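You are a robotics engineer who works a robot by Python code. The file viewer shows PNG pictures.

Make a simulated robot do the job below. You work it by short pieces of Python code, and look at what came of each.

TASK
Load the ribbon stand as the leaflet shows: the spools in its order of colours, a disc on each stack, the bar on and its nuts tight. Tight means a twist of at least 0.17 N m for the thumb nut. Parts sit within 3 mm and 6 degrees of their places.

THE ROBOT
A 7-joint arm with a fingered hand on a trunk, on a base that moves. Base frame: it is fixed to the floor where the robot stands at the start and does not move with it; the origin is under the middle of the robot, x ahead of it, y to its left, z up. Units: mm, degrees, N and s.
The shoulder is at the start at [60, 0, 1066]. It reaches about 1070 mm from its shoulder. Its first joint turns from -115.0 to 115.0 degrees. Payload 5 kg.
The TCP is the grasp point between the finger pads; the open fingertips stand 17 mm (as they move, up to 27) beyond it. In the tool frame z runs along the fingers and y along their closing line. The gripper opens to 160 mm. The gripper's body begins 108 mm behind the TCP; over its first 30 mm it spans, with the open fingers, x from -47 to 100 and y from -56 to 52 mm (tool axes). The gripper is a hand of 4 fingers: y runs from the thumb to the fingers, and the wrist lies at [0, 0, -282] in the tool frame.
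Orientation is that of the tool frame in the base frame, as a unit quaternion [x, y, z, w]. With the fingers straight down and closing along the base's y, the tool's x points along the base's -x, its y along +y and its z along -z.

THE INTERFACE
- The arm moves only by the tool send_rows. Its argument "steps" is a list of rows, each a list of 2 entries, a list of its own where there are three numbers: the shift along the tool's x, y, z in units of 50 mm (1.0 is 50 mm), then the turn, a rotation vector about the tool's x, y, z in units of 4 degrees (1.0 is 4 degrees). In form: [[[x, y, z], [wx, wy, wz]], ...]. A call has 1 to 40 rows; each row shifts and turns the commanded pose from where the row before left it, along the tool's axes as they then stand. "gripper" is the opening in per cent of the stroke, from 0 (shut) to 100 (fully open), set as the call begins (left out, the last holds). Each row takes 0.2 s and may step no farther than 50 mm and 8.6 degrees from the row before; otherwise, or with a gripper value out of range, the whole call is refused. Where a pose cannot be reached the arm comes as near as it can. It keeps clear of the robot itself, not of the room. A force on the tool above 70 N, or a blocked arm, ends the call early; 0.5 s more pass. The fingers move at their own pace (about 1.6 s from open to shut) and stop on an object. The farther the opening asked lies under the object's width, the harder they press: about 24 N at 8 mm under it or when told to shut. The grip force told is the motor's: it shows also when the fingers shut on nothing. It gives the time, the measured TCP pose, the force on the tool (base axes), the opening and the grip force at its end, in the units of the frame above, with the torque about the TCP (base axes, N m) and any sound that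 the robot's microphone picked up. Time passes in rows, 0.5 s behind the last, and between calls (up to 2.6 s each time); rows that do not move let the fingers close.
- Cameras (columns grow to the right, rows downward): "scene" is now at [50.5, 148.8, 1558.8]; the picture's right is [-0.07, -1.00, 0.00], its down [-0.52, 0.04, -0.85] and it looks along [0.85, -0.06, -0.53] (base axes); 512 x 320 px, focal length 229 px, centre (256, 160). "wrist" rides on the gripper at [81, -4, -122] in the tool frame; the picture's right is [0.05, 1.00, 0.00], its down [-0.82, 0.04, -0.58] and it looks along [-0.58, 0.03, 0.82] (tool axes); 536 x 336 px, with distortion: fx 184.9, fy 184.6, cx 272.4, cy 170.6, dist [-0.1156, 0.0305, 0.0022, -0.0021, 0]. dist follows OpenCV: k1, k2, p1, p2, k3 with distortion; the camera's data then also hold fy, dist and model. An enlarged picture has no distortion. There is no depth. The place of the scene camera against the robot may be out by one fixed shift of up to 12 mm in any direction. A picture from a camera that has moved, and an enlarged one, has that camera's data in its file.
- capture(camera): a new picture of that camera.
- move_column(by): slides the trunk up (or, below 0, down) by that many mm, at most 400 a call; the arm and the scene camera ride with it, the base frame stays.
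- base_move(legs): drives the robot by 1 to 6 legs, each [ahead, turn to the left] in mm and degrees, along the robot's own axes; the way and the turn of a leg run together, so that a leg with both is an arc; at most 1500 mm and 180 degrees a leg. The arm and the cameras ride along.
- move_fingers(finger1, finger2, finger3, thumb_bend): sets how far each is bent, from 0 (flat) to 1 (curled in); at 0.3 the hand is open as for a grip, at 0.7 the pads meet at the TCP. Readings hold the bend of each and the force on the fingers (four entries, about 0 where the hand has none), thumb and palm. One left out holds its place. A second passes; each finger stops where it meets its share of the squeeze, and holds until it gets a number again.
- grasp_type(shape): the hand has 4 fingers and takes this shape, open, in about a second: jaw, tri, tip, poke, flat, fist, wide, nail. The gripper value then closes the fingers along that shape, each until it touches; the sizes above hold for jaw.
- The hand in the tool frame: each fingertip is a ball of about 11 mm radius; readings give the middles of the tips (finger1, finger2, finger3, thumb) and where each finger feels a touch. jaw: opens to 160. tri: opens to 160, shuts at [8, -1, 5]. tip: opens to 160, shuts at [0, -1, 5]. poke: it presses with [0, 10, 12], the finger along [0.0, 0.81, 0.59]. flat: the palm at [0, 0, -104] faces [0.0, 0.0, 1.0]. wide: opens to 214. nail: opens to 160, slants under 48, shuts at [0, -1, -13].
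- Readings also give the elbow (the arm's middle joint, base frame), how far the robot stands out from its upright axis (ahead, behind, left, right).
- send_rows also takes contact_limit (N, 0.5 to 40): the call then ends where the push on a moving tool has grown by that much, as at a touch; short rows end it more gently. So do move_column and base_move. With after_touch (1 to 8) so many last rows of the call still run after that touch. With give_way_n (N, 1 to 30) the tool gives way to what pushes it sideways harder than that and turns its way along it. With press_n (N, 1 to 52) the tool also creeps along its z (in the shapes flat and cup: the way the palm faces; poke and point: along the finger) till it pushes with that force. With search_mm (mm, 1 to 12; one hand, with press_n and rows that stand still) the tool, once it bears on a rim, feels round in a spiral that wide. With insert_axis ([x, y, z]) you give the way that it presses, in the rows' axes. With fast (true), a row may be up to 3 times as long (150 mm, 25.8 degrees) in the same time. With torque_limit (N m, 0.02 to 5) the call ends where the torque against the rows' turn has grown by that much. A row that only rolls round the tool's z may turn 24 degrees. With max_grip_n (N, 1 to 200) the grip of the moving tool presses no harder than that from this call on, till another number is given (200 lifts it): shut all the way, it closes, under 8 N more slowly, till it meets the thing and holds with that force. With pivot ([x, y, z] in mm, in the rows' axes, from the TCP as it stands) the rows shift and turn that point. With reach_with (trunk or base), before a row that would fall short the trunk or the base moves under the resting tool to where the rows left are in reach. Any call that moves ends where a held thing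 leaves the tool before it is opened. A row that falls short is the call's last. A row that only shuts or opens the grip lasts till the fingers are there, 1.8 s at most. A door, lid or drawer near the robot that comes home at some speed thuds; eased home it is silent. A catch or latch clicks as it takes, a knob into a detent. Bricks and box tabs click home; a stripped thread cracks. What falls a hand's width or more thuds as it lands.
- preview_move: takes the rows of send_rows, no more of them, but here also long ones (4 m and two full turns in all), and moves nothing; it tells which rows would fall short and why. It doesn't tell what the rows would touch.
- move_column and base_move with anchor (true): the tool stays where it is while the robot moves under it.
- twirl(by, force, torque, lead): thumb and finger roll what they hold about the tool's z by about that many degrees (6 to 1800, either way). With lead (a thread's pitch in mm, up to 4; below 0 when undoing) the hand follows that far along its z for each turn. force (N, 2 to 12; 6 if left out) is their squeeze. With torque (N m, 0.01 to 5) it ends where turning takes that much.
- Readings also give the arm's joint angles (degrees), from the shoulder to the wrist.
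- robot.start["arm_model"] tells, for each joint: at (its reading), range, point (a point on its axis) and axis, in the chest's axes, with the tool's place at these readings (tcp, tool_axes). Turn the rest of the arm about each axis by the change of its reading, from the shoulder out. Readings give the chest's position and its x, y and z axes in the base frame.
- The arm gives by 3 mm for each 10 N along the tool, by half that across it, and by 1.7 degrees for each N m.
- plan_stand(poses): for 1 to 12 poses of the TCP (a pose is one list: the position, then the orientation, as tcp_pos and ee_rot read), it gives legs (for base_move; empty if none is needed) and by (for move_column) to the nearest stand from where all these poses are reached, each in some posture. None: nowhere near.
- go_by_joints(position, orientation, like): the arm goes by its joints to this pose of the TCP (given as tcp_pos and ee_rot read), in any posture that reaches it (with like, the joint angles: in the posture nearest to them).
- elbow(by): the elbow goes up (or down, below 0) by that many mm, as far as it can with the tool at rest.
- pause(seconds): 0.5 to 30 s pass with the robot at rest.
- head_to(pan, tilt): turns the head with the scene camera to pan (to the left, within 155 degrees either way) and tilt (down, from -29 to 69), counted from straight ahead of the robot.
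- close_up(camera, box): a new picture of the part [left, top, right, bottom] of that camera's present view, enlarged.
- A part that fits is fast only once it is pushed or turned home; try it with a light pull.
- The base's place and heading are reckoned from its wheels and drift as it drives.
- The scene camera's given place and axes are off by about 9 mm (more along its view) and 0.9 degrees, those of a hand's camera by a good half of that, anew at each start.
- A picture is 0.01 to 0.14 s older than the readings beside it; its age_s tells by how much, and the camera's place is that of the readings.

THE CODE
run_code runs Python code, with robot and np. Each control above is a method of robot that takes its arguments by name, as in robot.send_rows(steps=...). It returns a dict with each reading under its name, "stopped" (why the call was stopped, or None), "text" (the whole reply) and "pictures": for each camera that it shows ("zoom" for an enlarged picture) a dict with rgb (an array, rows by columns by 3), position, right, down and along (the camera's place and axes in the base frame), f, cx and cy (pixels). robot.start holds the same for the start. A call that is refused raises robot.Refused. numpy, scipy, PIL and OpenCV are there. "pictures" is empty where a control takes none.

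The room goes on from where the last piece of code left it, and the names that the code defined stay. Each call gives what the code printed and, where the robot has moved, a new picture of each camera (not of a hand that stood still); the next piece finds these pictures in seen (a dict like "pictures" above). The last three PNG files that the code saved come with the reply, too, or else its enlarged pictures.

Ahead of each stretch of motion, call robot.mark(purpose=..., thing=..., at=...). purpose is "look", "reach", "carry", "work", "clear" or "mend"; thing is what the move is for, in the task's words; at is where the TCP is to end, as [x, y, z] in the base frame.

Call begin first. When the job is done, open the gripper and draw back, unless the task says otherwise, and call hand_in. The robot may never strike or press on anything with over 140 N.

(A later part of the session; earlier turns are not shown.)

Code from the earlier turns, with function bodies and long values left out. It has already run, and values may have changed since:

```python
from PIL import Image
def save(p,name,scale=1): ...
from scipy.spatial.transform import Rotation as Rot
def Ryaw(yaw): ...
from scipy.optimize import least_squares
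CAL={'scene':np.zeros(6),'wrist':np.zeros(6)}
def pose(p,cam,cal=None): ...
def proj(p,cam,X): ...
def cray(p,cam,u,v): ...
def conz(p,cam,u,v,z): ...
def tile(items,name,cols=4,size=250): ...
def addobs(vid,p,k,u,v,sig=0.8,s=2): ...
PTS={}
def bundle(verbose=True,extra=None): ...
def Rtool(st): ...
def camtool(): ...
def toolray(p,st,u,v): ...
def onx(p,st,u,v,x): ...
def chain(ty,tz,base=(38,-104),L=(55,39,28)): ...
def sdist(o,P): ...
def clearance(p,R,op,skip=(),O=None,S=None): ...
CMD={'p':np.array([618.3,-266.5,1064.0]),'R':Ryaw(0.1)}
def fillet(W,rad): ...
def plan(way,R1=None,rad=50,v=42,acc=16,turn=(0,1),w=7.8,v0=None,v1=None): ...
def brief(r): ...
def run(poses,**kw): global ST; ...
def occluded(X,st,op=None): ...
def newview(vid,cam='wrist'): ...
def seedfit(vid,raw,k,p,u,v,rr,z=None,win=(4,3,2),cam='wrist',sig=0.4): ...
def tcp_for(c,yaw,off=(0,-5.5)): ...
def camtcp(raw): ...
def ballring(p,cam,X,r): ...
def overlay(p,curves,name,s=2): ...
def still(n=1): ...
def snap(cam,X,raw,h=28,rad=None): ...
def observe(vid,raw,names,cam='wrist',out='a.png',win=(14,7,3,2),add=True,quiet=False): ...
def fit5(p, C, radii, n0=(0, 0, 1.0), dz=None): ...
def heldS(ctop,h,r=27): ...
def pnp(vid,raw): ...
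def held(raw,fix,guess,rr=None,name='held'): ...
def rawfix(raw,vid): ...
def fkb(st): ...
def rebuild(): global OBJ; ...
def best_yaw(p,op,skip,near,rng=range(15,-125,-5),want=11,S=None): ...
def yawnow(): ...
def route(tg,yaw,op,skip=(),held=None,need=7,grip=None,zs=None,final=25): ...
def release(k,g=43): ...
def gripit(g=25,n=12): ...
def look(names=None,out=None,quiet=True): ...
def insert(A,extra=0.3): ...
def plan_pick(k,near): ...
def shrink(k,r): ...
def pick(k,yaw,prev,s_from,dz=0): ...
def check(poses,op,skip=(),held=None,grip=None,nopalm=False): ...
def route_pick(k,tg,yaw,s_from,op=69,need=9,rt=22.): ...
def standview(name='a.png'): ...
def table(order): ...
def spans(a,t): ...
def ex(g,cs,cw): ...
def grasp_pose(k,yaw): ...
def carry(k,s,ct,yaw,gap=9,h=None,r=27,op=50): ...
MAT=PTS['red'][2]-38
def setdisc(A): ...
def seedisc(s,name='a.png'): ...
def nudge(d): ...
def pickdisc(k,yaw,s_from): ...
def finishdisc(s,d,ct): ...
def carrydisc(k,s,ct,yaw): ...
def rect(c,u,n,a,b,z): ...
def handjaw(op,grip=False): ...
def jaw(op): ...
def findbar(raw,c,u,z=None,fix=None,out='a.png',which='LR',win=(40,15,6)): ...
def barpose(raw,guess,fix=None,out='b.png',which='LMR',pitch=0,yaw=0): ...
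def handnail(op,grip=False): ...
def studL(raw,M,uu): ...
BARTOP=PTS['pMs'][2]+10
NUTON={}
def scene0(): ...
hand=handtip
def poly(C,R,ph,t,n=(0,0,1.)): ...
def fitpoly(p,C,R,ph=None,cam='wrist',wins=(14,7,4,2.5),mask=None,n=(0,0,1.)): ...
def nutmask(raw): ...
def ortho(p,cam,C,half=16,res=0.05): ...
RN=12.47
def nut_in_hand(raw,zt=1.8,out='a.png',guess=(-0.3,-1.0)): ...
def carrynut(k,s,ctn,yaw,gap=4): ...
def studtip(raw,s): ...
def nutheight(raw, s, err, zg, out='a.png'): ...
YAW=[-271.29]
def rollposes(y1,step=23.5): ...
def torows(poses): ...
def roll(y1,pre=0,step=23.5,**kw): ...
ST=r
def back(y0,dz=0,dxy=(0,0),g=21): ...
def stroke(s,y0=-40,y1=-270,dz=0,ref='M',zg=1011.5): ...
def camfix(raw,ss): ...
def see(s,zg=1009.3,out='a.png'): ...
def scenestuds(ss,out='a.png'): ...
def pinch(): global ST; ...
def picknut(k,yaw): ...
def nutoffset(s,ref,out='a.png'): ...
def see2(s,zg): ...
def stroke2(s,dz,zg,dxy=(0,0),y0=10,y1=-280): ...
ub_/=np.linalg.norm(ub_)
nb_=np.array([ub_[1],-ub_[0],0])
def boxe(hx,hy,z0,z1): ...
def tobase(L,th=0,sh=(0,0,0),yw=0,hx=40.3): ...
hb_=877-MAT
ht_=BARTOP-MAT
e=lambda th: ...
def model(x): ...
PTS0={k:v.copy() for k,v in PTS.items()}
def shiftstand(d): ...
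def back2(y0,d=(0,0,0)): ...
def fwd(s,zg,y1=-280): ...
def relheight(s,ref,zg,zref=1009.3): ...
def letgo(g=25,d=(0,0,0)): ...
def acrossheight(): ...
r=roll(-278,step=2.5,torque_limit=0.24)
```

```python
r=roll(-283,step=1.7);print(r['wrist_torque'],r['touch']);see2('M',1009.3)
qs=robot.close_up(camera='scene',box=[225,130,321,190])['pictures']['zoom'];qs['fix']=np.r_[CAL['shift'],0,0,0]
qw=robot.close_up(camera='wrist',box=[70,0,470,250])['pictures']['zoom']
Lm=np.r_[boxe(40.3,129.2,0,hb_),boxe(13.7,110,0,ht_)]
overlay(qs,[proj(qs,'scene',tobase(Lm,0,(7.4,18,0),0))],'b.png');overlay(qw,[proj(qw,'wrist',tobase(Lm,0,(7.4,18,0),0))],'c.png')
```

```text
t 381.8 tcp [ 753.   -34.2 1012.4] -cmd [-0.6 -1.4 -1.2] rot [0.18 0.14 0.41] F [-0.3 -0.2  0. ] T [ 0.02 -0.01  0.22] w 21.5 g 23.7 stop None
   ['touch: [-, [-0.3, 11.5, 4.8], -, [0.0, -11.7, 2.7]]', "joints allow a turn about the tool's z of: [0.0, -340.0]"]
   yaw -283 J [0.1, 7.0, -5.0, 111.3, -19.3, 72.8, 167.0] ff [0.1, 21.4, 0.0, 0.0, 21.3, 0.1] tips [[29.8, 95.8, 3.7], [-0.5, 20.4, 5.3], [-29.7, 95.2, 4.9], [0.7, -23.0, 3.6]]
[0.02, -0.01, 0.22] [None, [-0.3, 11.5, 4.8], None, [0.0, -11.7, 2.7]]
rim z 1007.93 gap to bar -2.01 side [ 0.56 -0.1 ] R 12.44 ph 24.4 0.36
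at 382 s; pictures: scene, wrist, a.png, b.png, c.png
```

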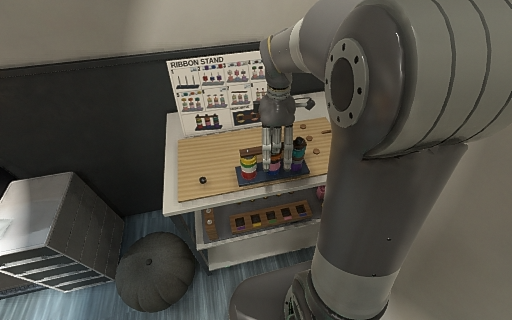

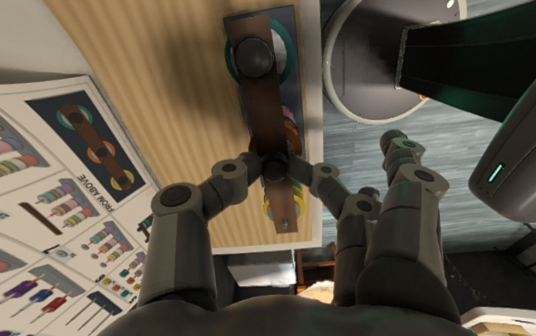

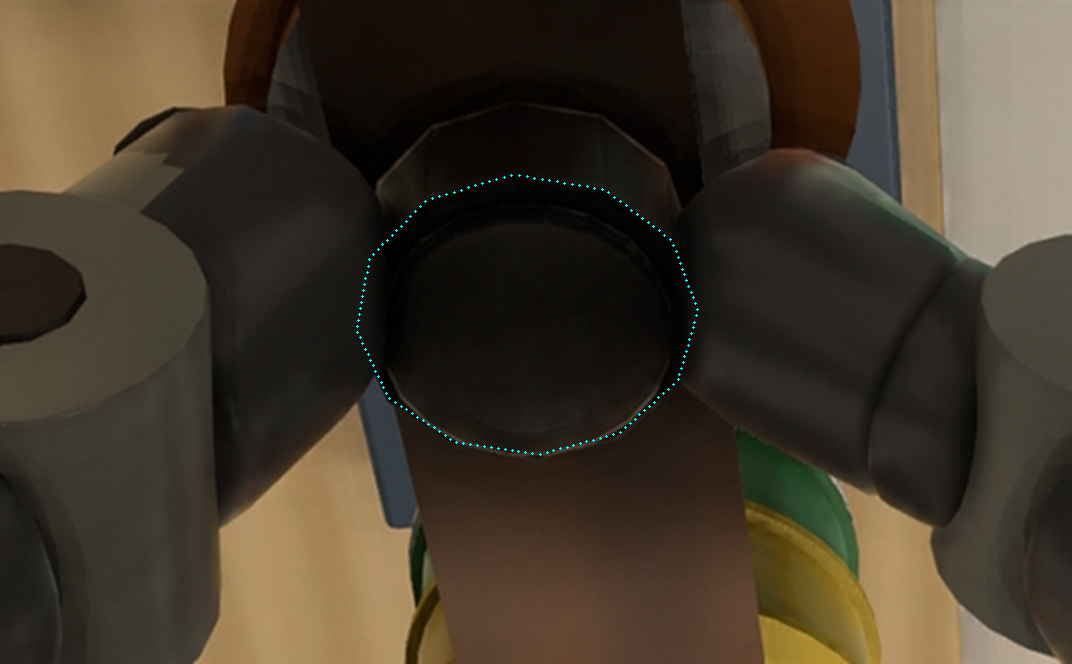

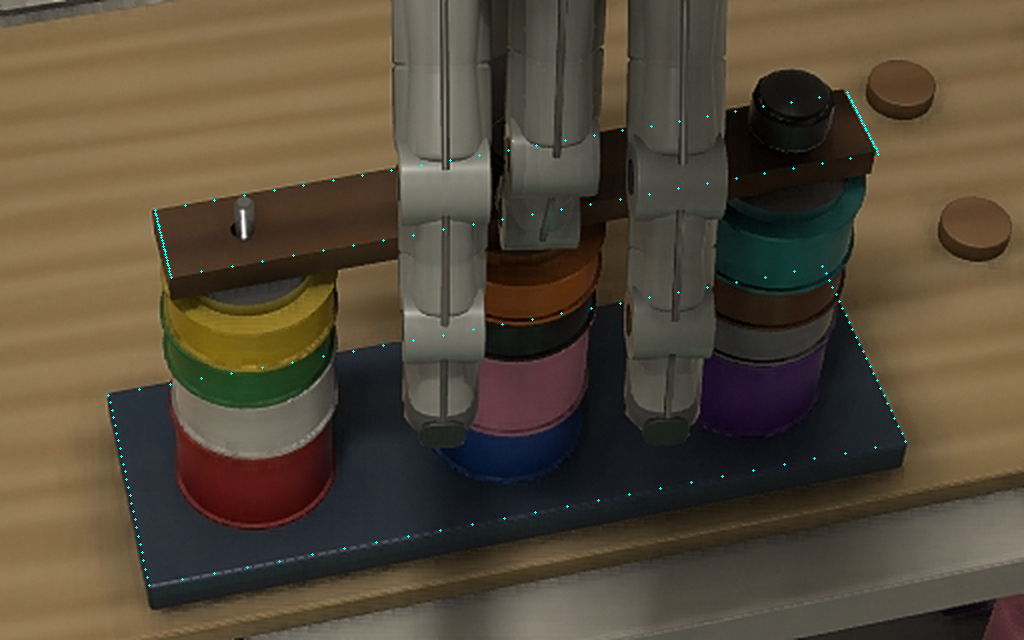

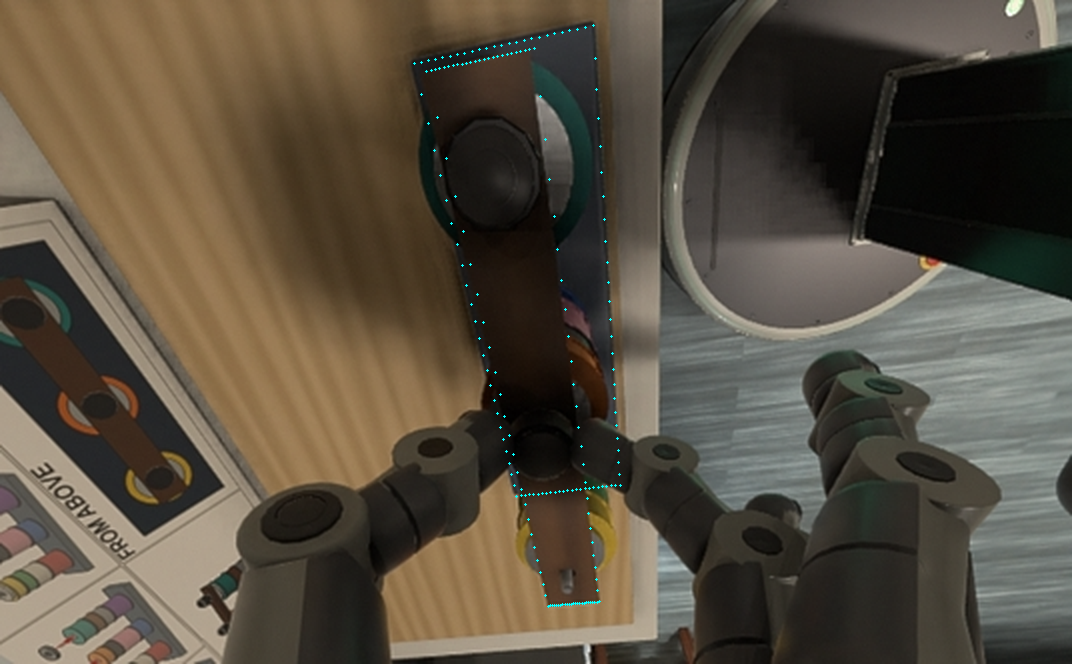

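```python
NUTON['M']=1014.;rebuild()
def planpick(k,yaw):
    tg=tcp_for(np.r_[PTS[k][:2],MAT+20.8],yaw,(0,-1.0));p0=CMD['p'].copy()
    up=[(p0+[0,0,z],CMD['R']) for z in (6,18)];sv=dict(CMD);CMD['p']=up[-1][0];best=None
    for z2 in (940,960,990,1020,1050):
        ps=plan([np.r_[p0[:2],1052],np.r_[p0[:2]*.4+tg[:2]*.6,1052],np.r_[tg[:2],z2],tg],yaw,rad=[20,60,min(60,z2-tg[2]-30)],v0=14,turn=(0.02,0.88),v1=3)
        c=check(ps,42,skip=[k]);c=min(c,(check(ps[:-3],42)[0],k,0));cg=clearance(tg,Ryaw(yaw).as_matrix(),24,[k],S=hand(24,True))
        if c[0]>9: best=ps;break
    CMD.update(sv);print(yaw,c,cg,z2,len(ps));return up,best,tg
for yw in (-140,-125,-110): up,best,tg=planpick('nut1',yw)
up,best,tg=planpick('nut1',-120);print(np.array([p for p,_ in best]).round(0).tolist())
print(robot.preview_move(steps=torows(up+best))['text'])
```

```text
-140 (2.0, 'nut1', 0) (np.float64(0.6), 'base') 1050 22
-125 (11.8, 'nut1', 0) (np.float64(27.3), 'base') 1020 24
-110 (13.0, 'nut1', 0) (np.float64(53.2), 'base') 940 25
-120 (10.2, 'nut1', 0) (np.float64(36.1), 'base') 990 24
[[754.0, -24.0, 1050.0], [755.0, -4.0, 1052.0], [755.0, 13.0, 1052.0], [756.0, 28.0, 1052.0], [757.0, 42.0, 1052.0], [757.0, 55.0, 1052.0], [758.0, 68.0, 1051.0], [758.0, 80.0, 1049.0], [759.0, 92.0, 1047.0], [759.0, 103.0, 1044.0], [760.0, 114.0, 1040.0], [760.0, 125.0, 1036.0], [760.0, 135.0, 1031.0], [761.0, 146.0, 1025.0], [761.0, 156.0, 1018.0], [762.0, 166.0, 1010.0], [762.0, 175.0, 1001.0], [762.0, 183.0, 989.0], [763.0, 190.0, 976.0], [763.0, 195.0, 960.0], [763.0, 198.0, 940.0], [763.0, 198.0, 913.0], [763.0, 198.0, 891.0], [763.0, 198.0, 882.0]]
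every row is in reach
fingertips at the last pose, as now bent (base frame): [[861.0, 176.0, 877.0], [780.0, 188.0, 876.0], [830.0, 124.0, 876.0], [743.0, 209.0, 877.0]]
at 382 s; pictures: scene, wrist
```

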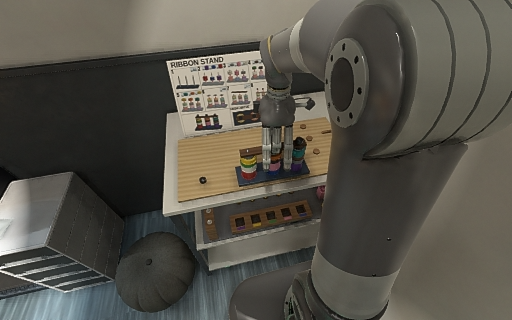

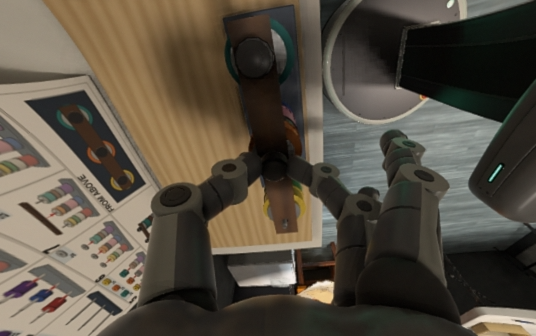

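```python
yw=-112;up,best,tg=planpick('nut1',yw)
sv=dict(CMD);CMD['p']=up[-1][0];p0=sv['p']
best=plan([np.r_[p0[:2],1052],np.r_[p0[:2]*.4+tg[:2]*.6,1052],np.r_[tg[:2],990],tg],yw,rad=[20,60,60],v0=14,turn=(0.02,0.86),v1=2,acc=11)
print(check(best,42,skip=['nut1']),check(best[:-3],42),len(best),np.array([p for p,_ in best[-7:]]).round(0).tolist());c=check(best,42,skip=['nut1']);CMD.update(sv);assert c[0]>10
robot.mark(purpose='clear',thing='thumb nut',at=[float(x) for x in up[-1][0]]);letgo(26)
robot.mark(purpose='reach',thing='thumb nut',at=[float(x) for x in tg])
r=run(up+best);YAW[0]=yw;assert r['stopped'] is None and np.linalg.norm(r['wrist_force'])<6
raw=robot.capture(camera='wrist')['pictures']['wrist'];p_,R_=camtcp(raw)
G=PTS['nut1'];q=snap('wrist',G,raw);ft=fitpoly(q,G,RN,wins=(22,10,5,2.5));print(ft['C'],ft['R'],ft['inl'],R_.inv().apply(ft['C']-p_));overlay(q,ft['rings'],'a.png')
```

```text
-112 (11.4, 'nut1', 0) (np.float64(49.8), 'base') 940 25
(14.7, 'nutonM', 1) (14.7, 'nutonM', 1) 26 [[763.0, 187.0, 982.0], [763.0, 193.0, 968.0], [763.0, 197.0, 950.0], [763.0, 198.0, 926.0], [763.0, 198.0, 903.0], [763.0, 198.0, 888.0], [763.0, 198.0, 882.0]]
t 383.3 tcp [ 753.   -34.2 1012.3] -cmd [-0.6 -1.4 -1.3] rot [ 0.16 -0.02  0.09] F [ 0.2  0.1 -0.1] T [ 0.   -0.01  0.  ] w 42.7 g 0.0 stop None
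   ['mean force: [-0.14, -0.12, 0.53]', "joints allow a turn about the tool's z of: [0.0, -340.0]"]
   open [-0.4, 31.2, 6.2] [-0.1, -33.2, 3.3] [0.0, 0.0, 0.1, 0.0, 0.0, 0.0]
t 389.3 tcp [762.2 198.6 880.2] -cmd [-0.9  0.3 -1.3] rot [-0.13 -0.22  0.14] F [-0.3  0.   1.6] T [ 0.03 -0.02  0.04] w 42.6 g 0.0 stop None
   ['touch: [-, -, -, [0.2, -36.8, 17.8]]', "joints allow a turn about the tool's z of: [250.0, -230.0]"]
[762.69 199.34 877.41] 10.51534196010078 0.2986111111111111 [1.22 0.42 2.07]
at 389 s; pictures: scene, wrist, a.png
```

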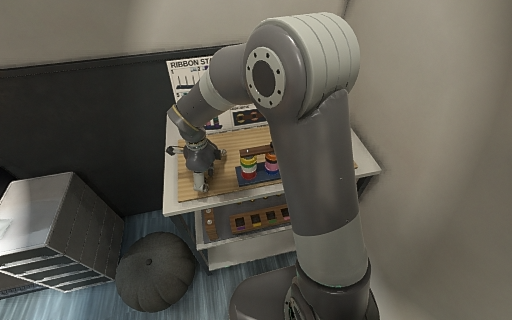

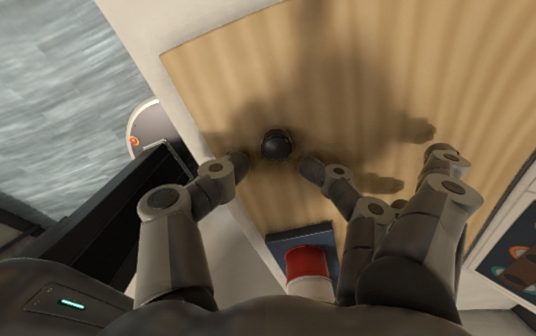

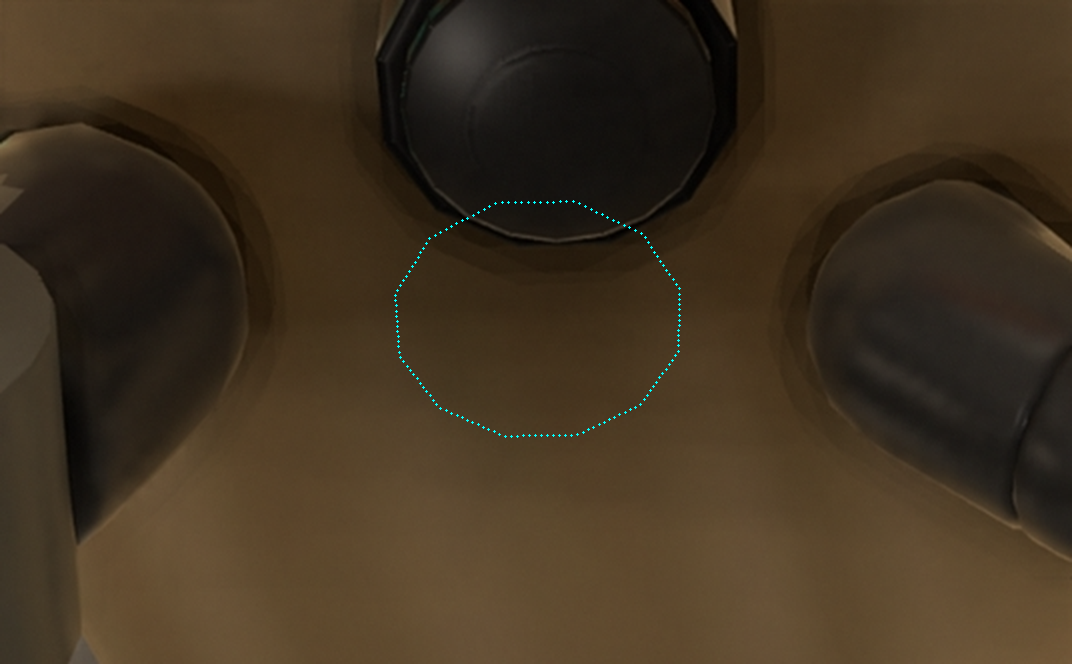

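```python
G=PTS['nut1']+[7.4,18,0];q=snap('wrist',G,raw);ft=fitpoly(q,G,RN,wins=(30,14,5,2.5));ct=R_.inv().apply(ft['C']-p_);print(ft['C'],ft['R'],ft['inl'],ct,p_,fkb(ST)[0]);overlay(q,ft['rings'],'a.png')
qs=robot.close_up(camera='scene',box=[160,100,384,240])['pictures']['zoom'];qs['fix']=np.r_[CAL['shift'],0,0,0]
overlay(qs,[proj(qs,'scene',np.array([PTS0['matFR'],PTS0['matBR']]+[np.r_[PTS0[k][:2],MAT+8] for k in ('d1','d2','d3')]))],'b.png')
```

```text
[770.02 216.67 877.41] 12.44569157367488 0.8958333333333334 [20.03  0.76  2.1 ] [761.84 198.36 879.48] [762.49 198.07 879.99]
at 389 s; pictures: a.png, b.png
```

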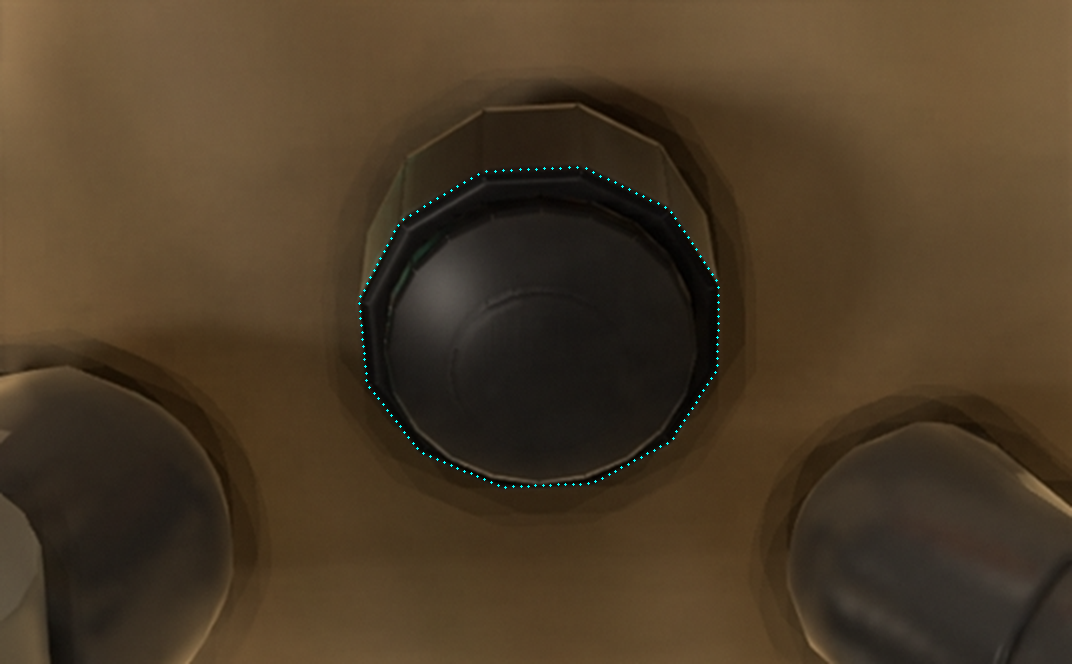

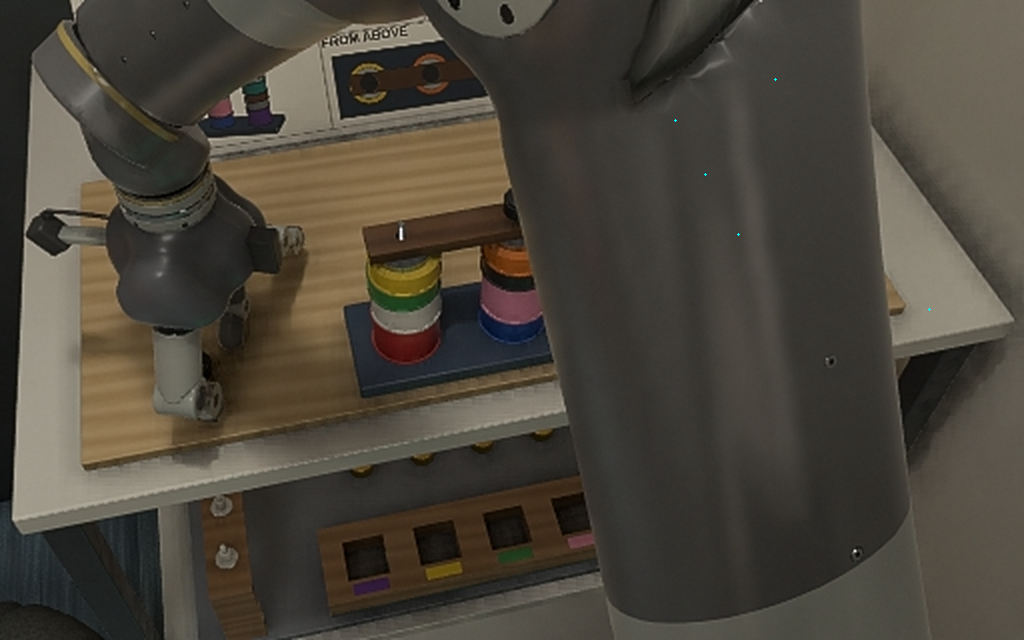

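```python
PTS['nut1']=ft['C'].copy()
for k in ('d1','d2','d3','matFR','matBR'): PTS[k]=PTS[k]+[7.5,18,0]
rebuild();d=R_.apply([ct[0]+0.1,ct[1]+1.0,0]);d[2]=0;p0=CMD['p'].copy()
robot.mark(purpose='reach',thing='thumb nut',at=[float(x) for x in p0+d])
r=run([(p0+d*f+[0,0,z],CMD['R']) for f,z in ((0.08,2),(0.4,3),(0.8,2.2),(1,0.2))]);assert np.linalg.norm(r['wrist_force'])<6
r=run(still(3),gripper=8,max_grip_n=8);print(r['fingertips'],r['finger forces'])
raw=robot.capture(camera='wrist')['pictures']['wrist'];p_,R_=camtcp(raw);print(p_,fkb(ST)[0])
ZT=(p_[2]+fkb(ST)[0][2])/2-877.4;C,ctn,q=nut_in_hand(raw,zt=ZT);print(ZT,ctn)
```

```text
t 390.5 tcp [771.3 216.4 880.3] -cmd [-0.9  0.1 -1.4] rot [-0.13 -0.22  0.14] F [ 0.1 -0.5  0.1] T [0.01 0.05 0.03] w 42.6 g 0.0 stop None
   ['touch: [-, -, -, [1.2, -36.4, 17.9]]', "joints allow a turn about the tool's z of: [250.0, -230.0]"]
t 392.0 tcp [771.1 216.5 880.3] -cmd [-1.1  0.2 -1.4] rot [-0.13 -0.22  0.14] F [0.2 1.3 0.3] T [ 0.02 -0.04  0.01] w 24.3 g 8.4 stop None
   ['mean force: [-0.23, -0.17, 0.04]', 'touch: [-, [-0.1, 11.3, 5.0], -, [0.1, -12.8, 3.7]]', "joints allow a turn about the tool's z of: [250.0, -230.0]"]
[[30.1, 103.9, -0.1], [-0.3, 20.0, 5.3], [-29.9, 105.9, 0.1], [-0.3, -24.2, 3.1]] [0.0, 5.8, 0.1, 0.1, 5.8, 0.0]
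[772.9  216.24 878.62] [771.95 215.95 880.  ]
nut in tool [-0.61 -1.05  1.91] R 12.45 ph 29.4 inl 0.42
1.911383134605785 [-0.61 -1.05  1.91]
at 392 s; pictures: scene, wrist, a.png
```

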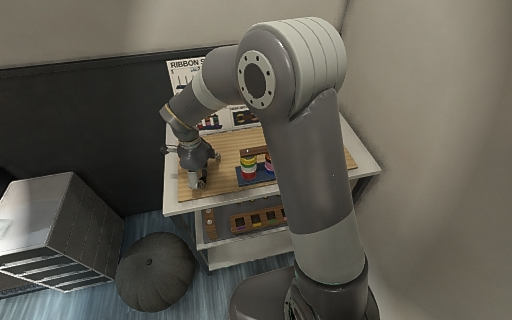

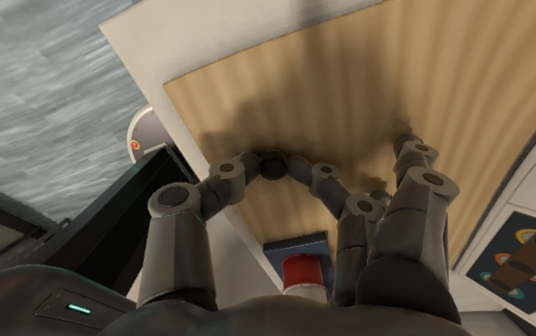

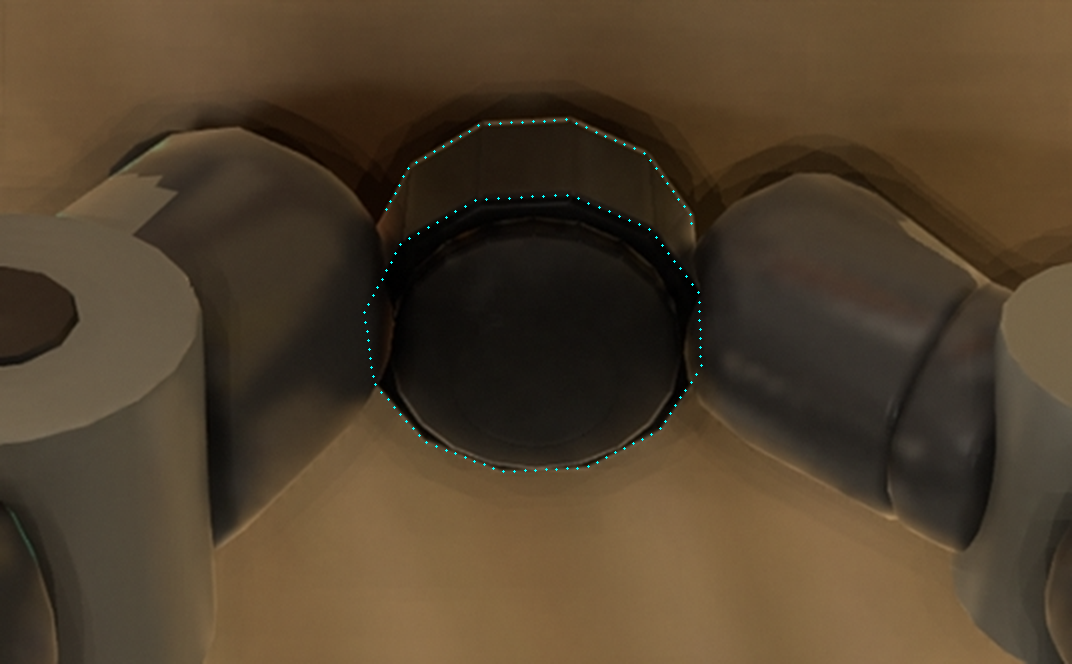

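```python
ZT=2.2;C,ctn,q=nut_in_hand(raw,zt=ZT,out=None);NB=ZT+16
carrynut('nut1','L',ctn,18);YAW[0]=18
def offsetL(out='a.png'):
    raw=robot.capture(camera='wrist')['pictures']['wrist'];obs=[]
    for s in 'MR':
        G=np.r_[PTS['p'+s+'t'][:2],1009.3];q=snap('wrist',G,raw)
        if q is None: continue
        ft=fitpoly(q,G,RN,wins=(22,10,5,2.5));print(s,(ft['C']-G).round(2),round(ft['R'],2),round(ft['inl'],2),round(np.degrees(ft['ph']),1));obs.append((G,q,ft['uv']))
        overlay(q,ft['rings'],{'M':'b.png','R':'c.png'}[s])
    def f(x): return np.concatenate([x/[1,1,1,.1,.1,.25]]+[(proj(dict(p,fix=x),'wrist',G)[0]-uv)/0.7 for G,p,uv in obs])
    x=least_squares(f,np.zeros(6)).x;print('fix',x.round(2))
    C,ct,q=nut_in_hand(raw,zt=ZT,guess=ctn[:2],out=out);o=pose(raw,'wrist')[0];Cf=o+x[:3]+Rot.from_rotvec(np.radians(x[3:])).apply(C-o)
    dn=PTS['pLt']-Cf+[0,0,16];print('stud - nut',dn.round(2),'raw',(PTS['pLt']-C+[0,0,16]).round(2),camtcp(raw)[0].round(1),fkb(ST)[0].round(1));return dn,x,raw
dn,fx,raw=offsetL()
```

```text
nut in tool [-0.78 -1.05  2.2 ] R 12.48 ph 29.4 inl 0.43
23 120 (23.3, 'pinL', 21)
t 397.0 tcp [ 753.3   52.1 1026.1] -cmd [-1.4 -1.1 -2.4] rot [-0.06 -0.36 -0.28] F [-0.2 -0.4 -0.6] T [ 0.01  0.01 -0.02] w 24.3 g 8.3 stop None
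   ['touch: [-, [-0.2, 10.5, 4.8], -, [-0.4, -13.4, 4.2]]', "joints allow a turn about the tool's z of: [290.0, -50.0]"]
[[30.5, 94.9, 4.5], [-0.3, 20.0, 5.3], [-29.9, 105.9, 0.1], [-0.3, -24.2, 3.1]] [0.1, 5.8, 0.1, 0.0, 5.8, 0.2]
M [ 1.01 -1.81  0.  ] 12.63 0.75 25.6
R [ 1.18 -2.89  0.  ] 12.45 0.42 6.0
fix [-0.03  1.09 -1.44  0.08  0.02 -0.04]
nut in tool [-0.54 -0.96  2.2 ] R 12.57 ph 8.8 inl 0.4
stud - nut [ 0.83  0.4  -1.81] raw [ 0.78  1.6  -3.25] [ 754.2   51.6 1026.2] [ 753.4   52.6 1025.9]
at 397 s; pictures: scene, wrist, b.png, c.png, a.png
```

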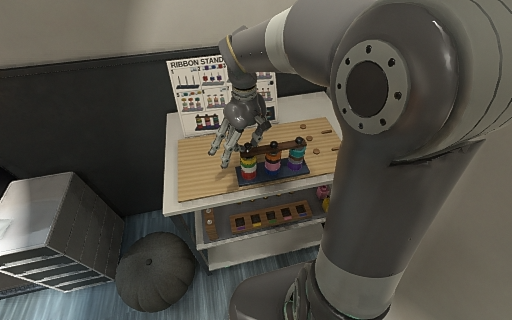

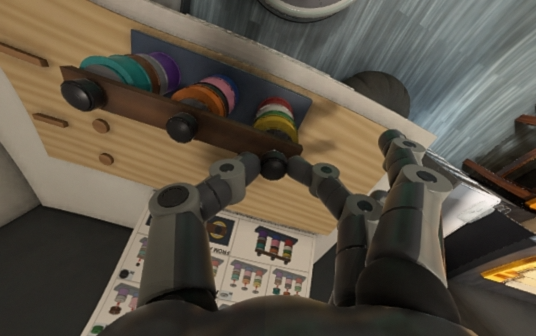

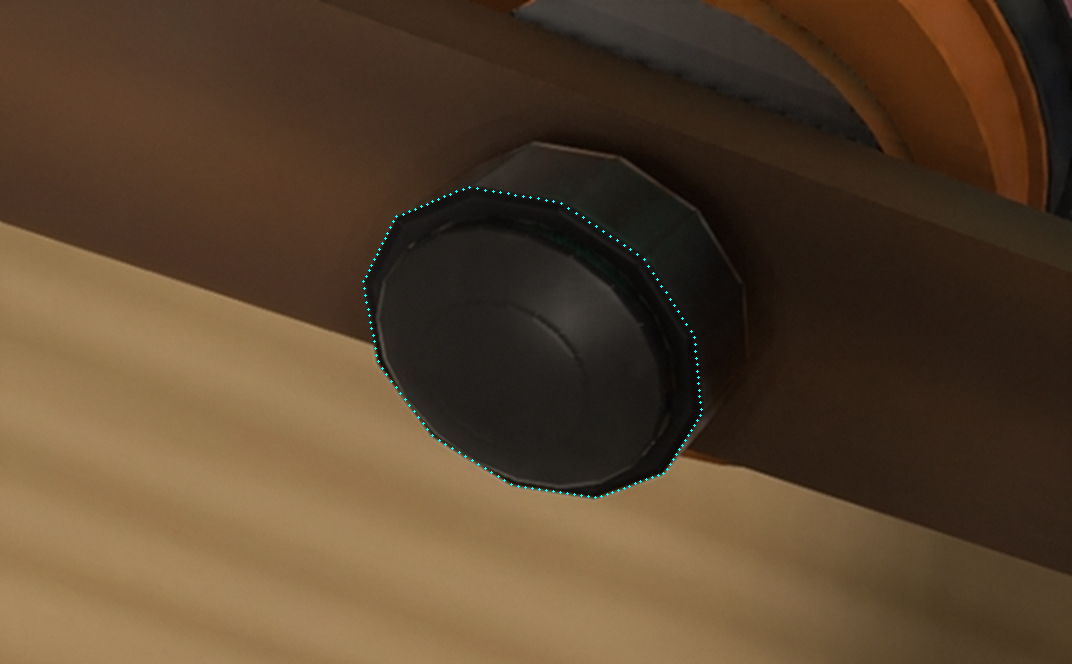

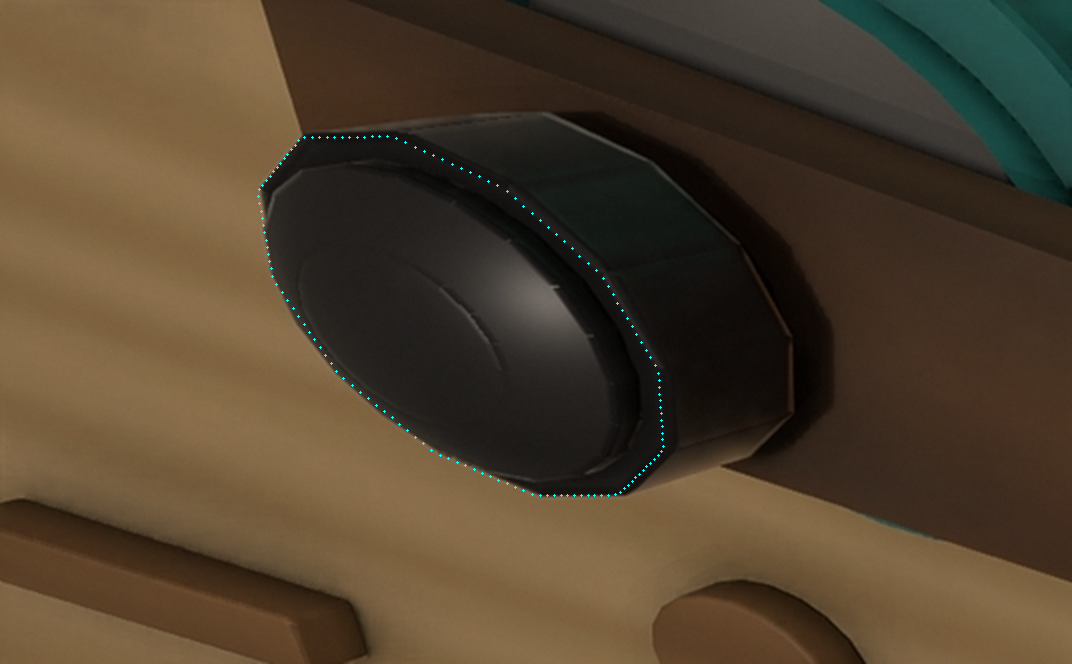

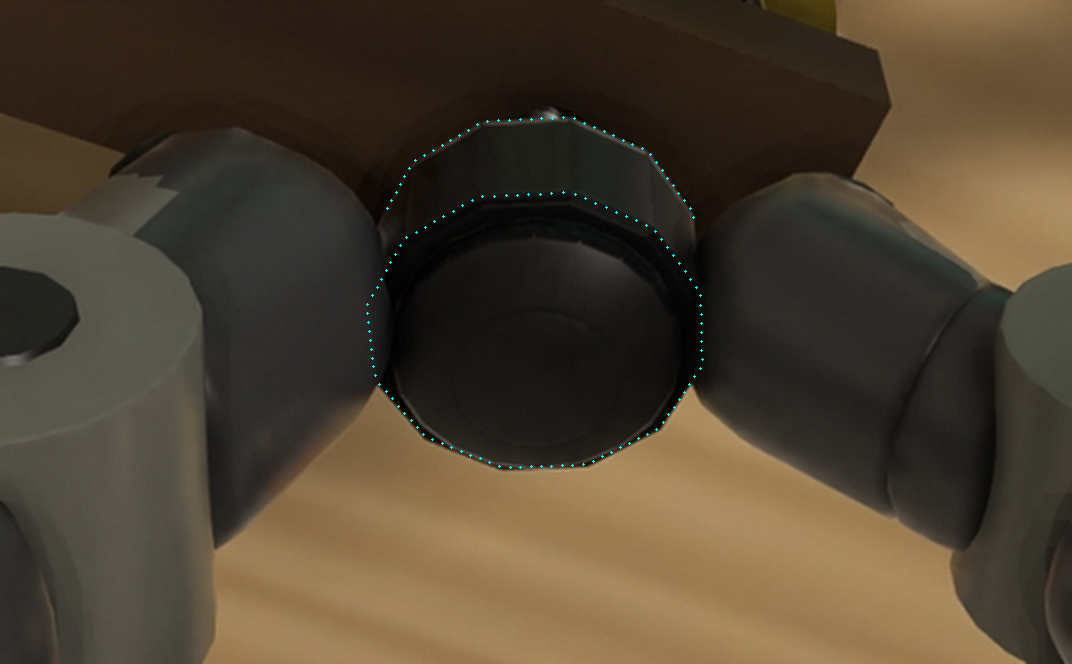

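```python
q=robot.close_up(camera='wrist',box=[250,128,310,166])['pictures']['zoom'];q['fix']=fx;t=np.linspace(0,6.28,30)
B0=np.r_[PTS['pLt'][:2],BARTOP];E=tobase(boxe(13.7,110,0,ht_),0,(7.6,17.9,0),0)
tt=np.linspace(-14,14,30)[:,None];e1=B0+ub_*24.9+nb_*tt;e2=B0-nb_*13.7+ub_*(tt*2-3)
overlay(q,[proj(q,'wrist',B0+2*np.c_[np.cos(t),np.sin(t),0*t]),proj(q,'wrist',e1),proj(q,'wrist',e2)],'a.png')
im=np.asarray(Image.open('a.png')).astype(float);Image.fromarray((255*(im/255)**0.55).astype(np.uint8)).save('a.png');print(q['f'])
qs=robot.close_up(camera='scene',box=[228,130,276,160])['pictures']['zoom'];save(qs,'b.png',2)
```

```text
1585.5
at 397 s; pictures: a.png, b.png
```

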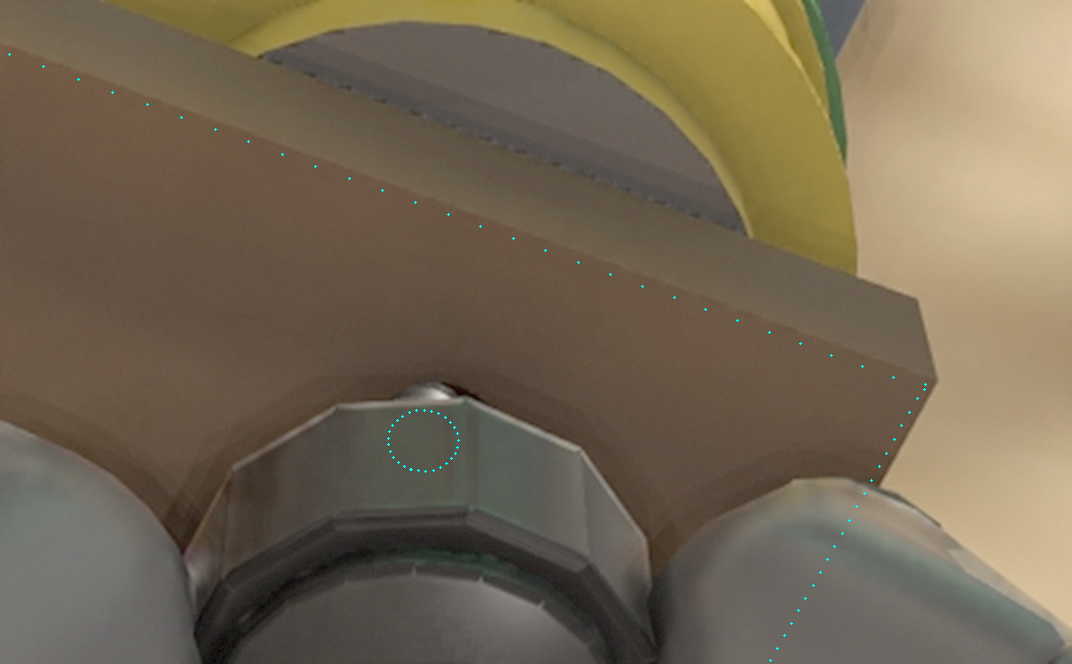

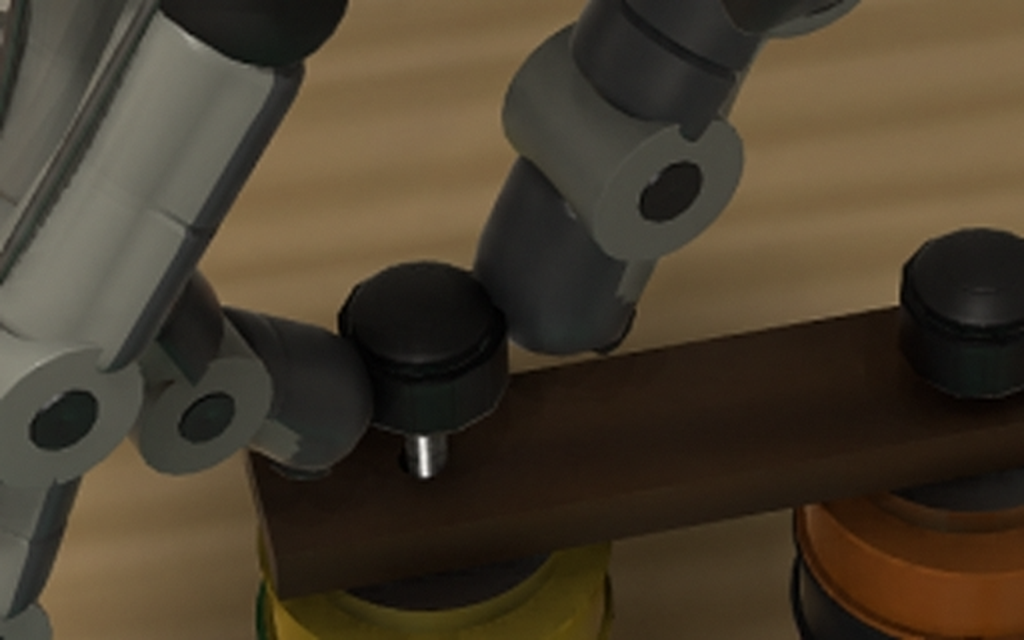

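```python
print(CMD['p']);p0=CMD['p'].copy();d=np.array([0.75,0.45,0])
robot.mark(purpose='carry',thing='thumb nut',at=[float(x) for x in p0+d+[0,0,-10]])
ps=[(p0+d*0.7+[0,0,-0.2],CMD['R']),(p0+d+[0,0,-0.8],CMD['R'])]+[(p0+d+[0,0,-z],CMD['R']) for z in (1.8,3,4.3,5.7,7.1,8.3,9.3,10.2,11)]
r=run(ps,contact_limit=3);print(r['fingertips'],r['finger forces'],fkb(ST)[0])
dn,fx,raw=offsetL()
```

```text
[ 754.71   53.23 1028.49]
t 399.9 tcp [ 753.7   52.7 1017.7] -cmd [-1.8 -1.   0.2] rot [-0.06 -0.36 -0.28] F [-0.9 -0.8 -0.3] T [ 0.    0.02 -0.01] w 23.6 g 8.0 stop stopped in row 11: the force on the tool changed by as much as was asked; the commanded pose now lies on the row's line, as far along as the tool got
   ['touch: [-, [0.4, 10.8, 5.3], -, [0.6, -13.6, 2.8]]', "joints allow a turn about the tool's z of: [290.0, -50.0]", "stopped in row 11: the force on the tool changed by as much as was asked; the commanded pose now lies on the row's line, as far along as the tool got"]
[[30.5, 94.9, 4.5], [-0.4, 19.4, 5.2], [-29.9, 105.9, 0.1], [-0.3, -24.2, 3.1]] [0.0, 5.9, 0.0, 0.0, 6.4, 0.0] [ 754.8    53.6  1016.45]
M [ 1.01 -1.48  0.  ] 12.58 0.66 25.5
R [ 1.14 -2.23  0.  ] 12.44 0.37 5.8
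fix [-0.29  0.99 -0.95  0.05  0.02 -0.04]
nut in tool [-0.43 -1.17  2.2 ] R 12.48 ph 8.4 inl 0.48
stud - nut [-0.56  0.26  7.76] raw [-0.87  1.3   6.81] [ 755.9   52.2 1016.2] [ 754.8   53.6 1016.5]
at 400 s; pictures: scene, wrist, b.png, c.png, a.png
```

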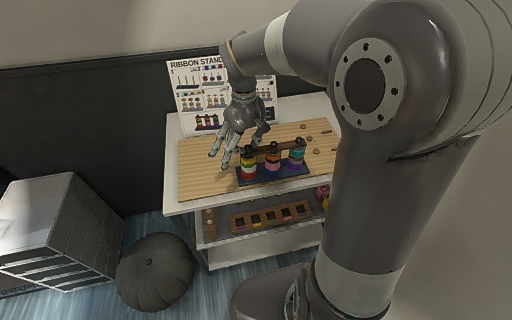

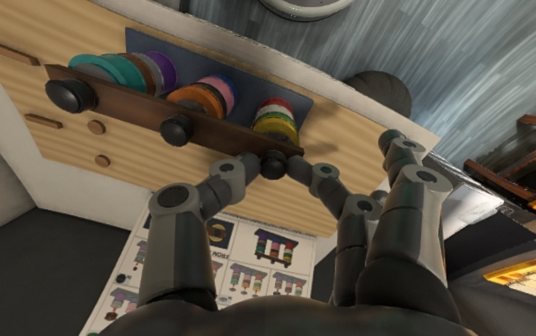

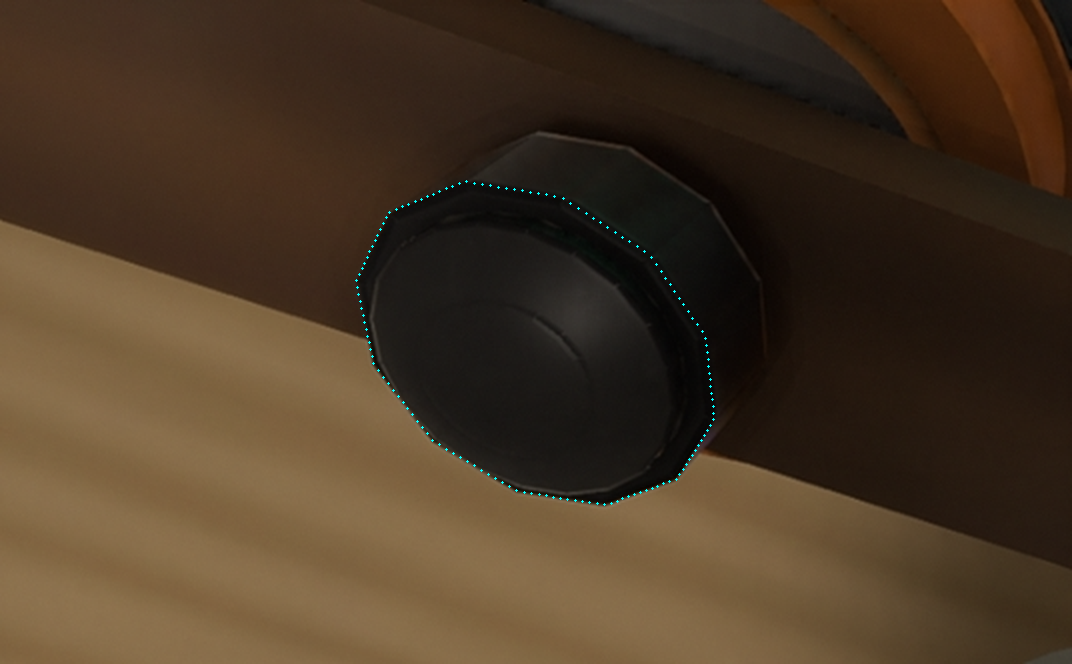

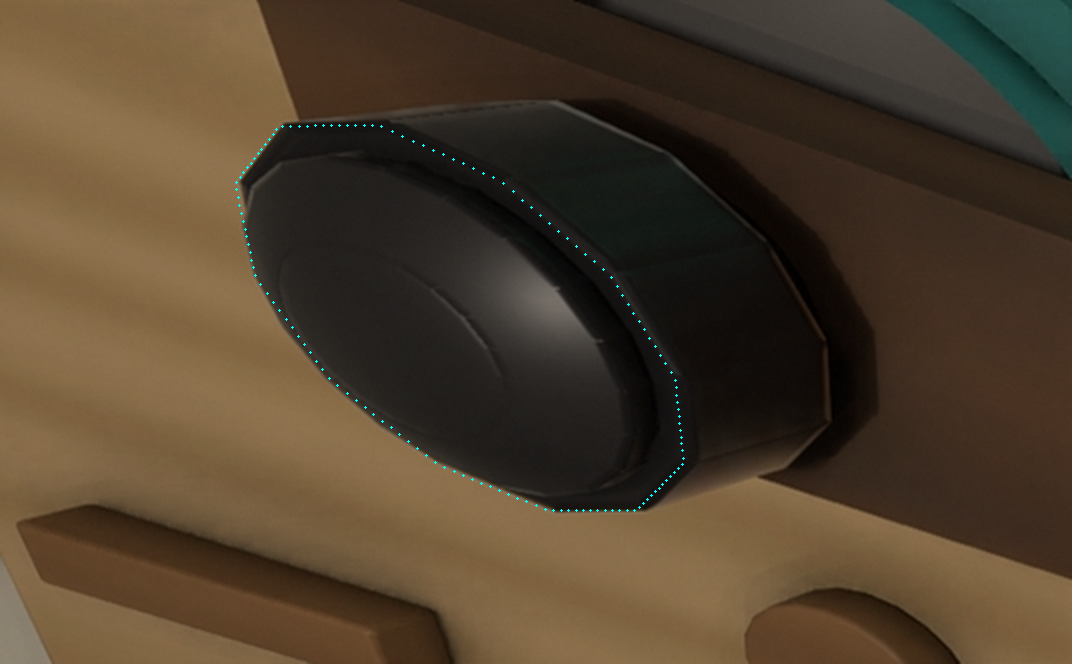

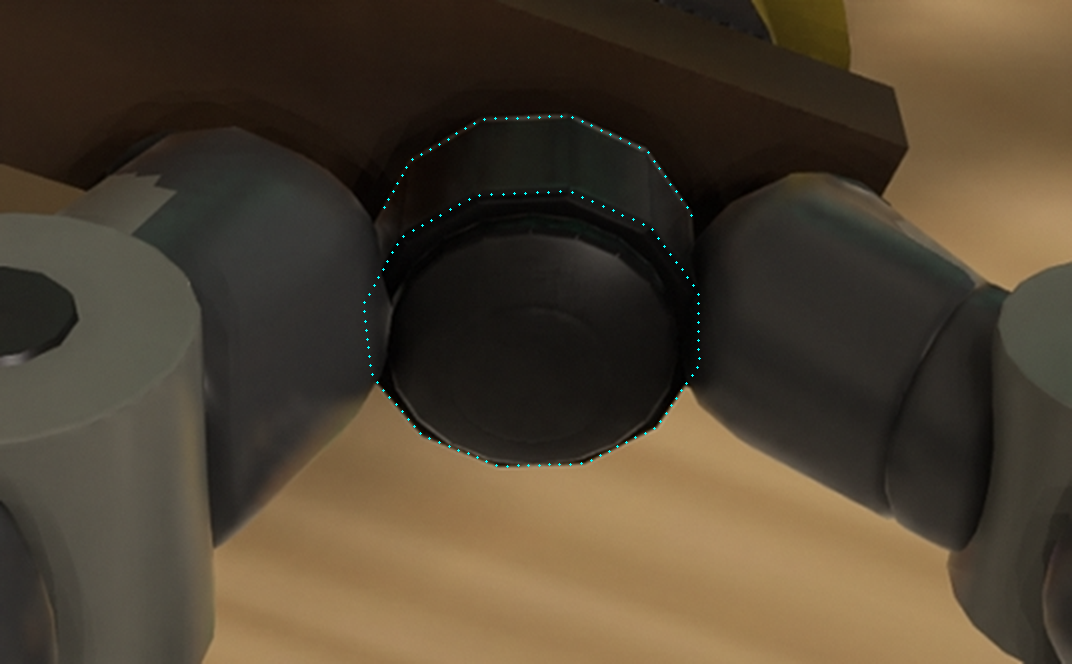

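```python
robot.mark(purpose='work',thing='thumb nut',at=[float(PTS['pLt'][0]),float(PTS['pLt'][1]),1016.5])
off=(-0.45,-1.1);cn=CMD['p']+CMD['R'].apply([off[0],off[1],0])
ps=rollposes(-138,step=20);rows=torows(ps)
try:
    r=robot.send_rows(steps=rows,pivot=[off[0],off[1],0],torque_limit=0.06);ST=r
    CMD['p']=tcp_for(cn,-138,off);CMD['R']=Ryaw(-138);YAW[0]=-138;brief(r);print(r['fingertips'],r['finger forces'],r['joint angles'],CMD['p'],cn)
    see2('L',1013.5)
except robot.Refused as e: print(e)
```

```text
t 402.1 tcp [ 757.1   52.4 1016.5] -cmd [-0.2  0.1 -1. ] rot [ 0.04 -0.11  0.09] F [-1.2 -1.5 -1. ] T [-0.06  0.    0.01] w 22.0 g 7.7 stop None
   ['touch: [-, [0.2, 12.1, 6.4], -, [-0.5, -12.5, 3.6]]', "joints allow a turn about the tool's z of: [140.0, -210.0]"]
[[30.5, 94.9, 4.5], [-0.8, 20.0, 5.7], [-29.9, 105.9, 0.1], [-0.2, -23.9, 3.5]] [0.1, 5.9, 0.0, 0.1, 5.6, 0.1] [8.0, 7.4, 15.4, 110.2, -22.8, 73.5, 35.9] [ 757.3    52.26 1017.49] [ 756.23   52.77 1017.49]
rim z 1012.71 gap to bar 2.78 side [ 0.39 -0.4 ] R 12.42 ph 4.4 0.43
at 402 s; pictures: scene, wrist, a.png
```

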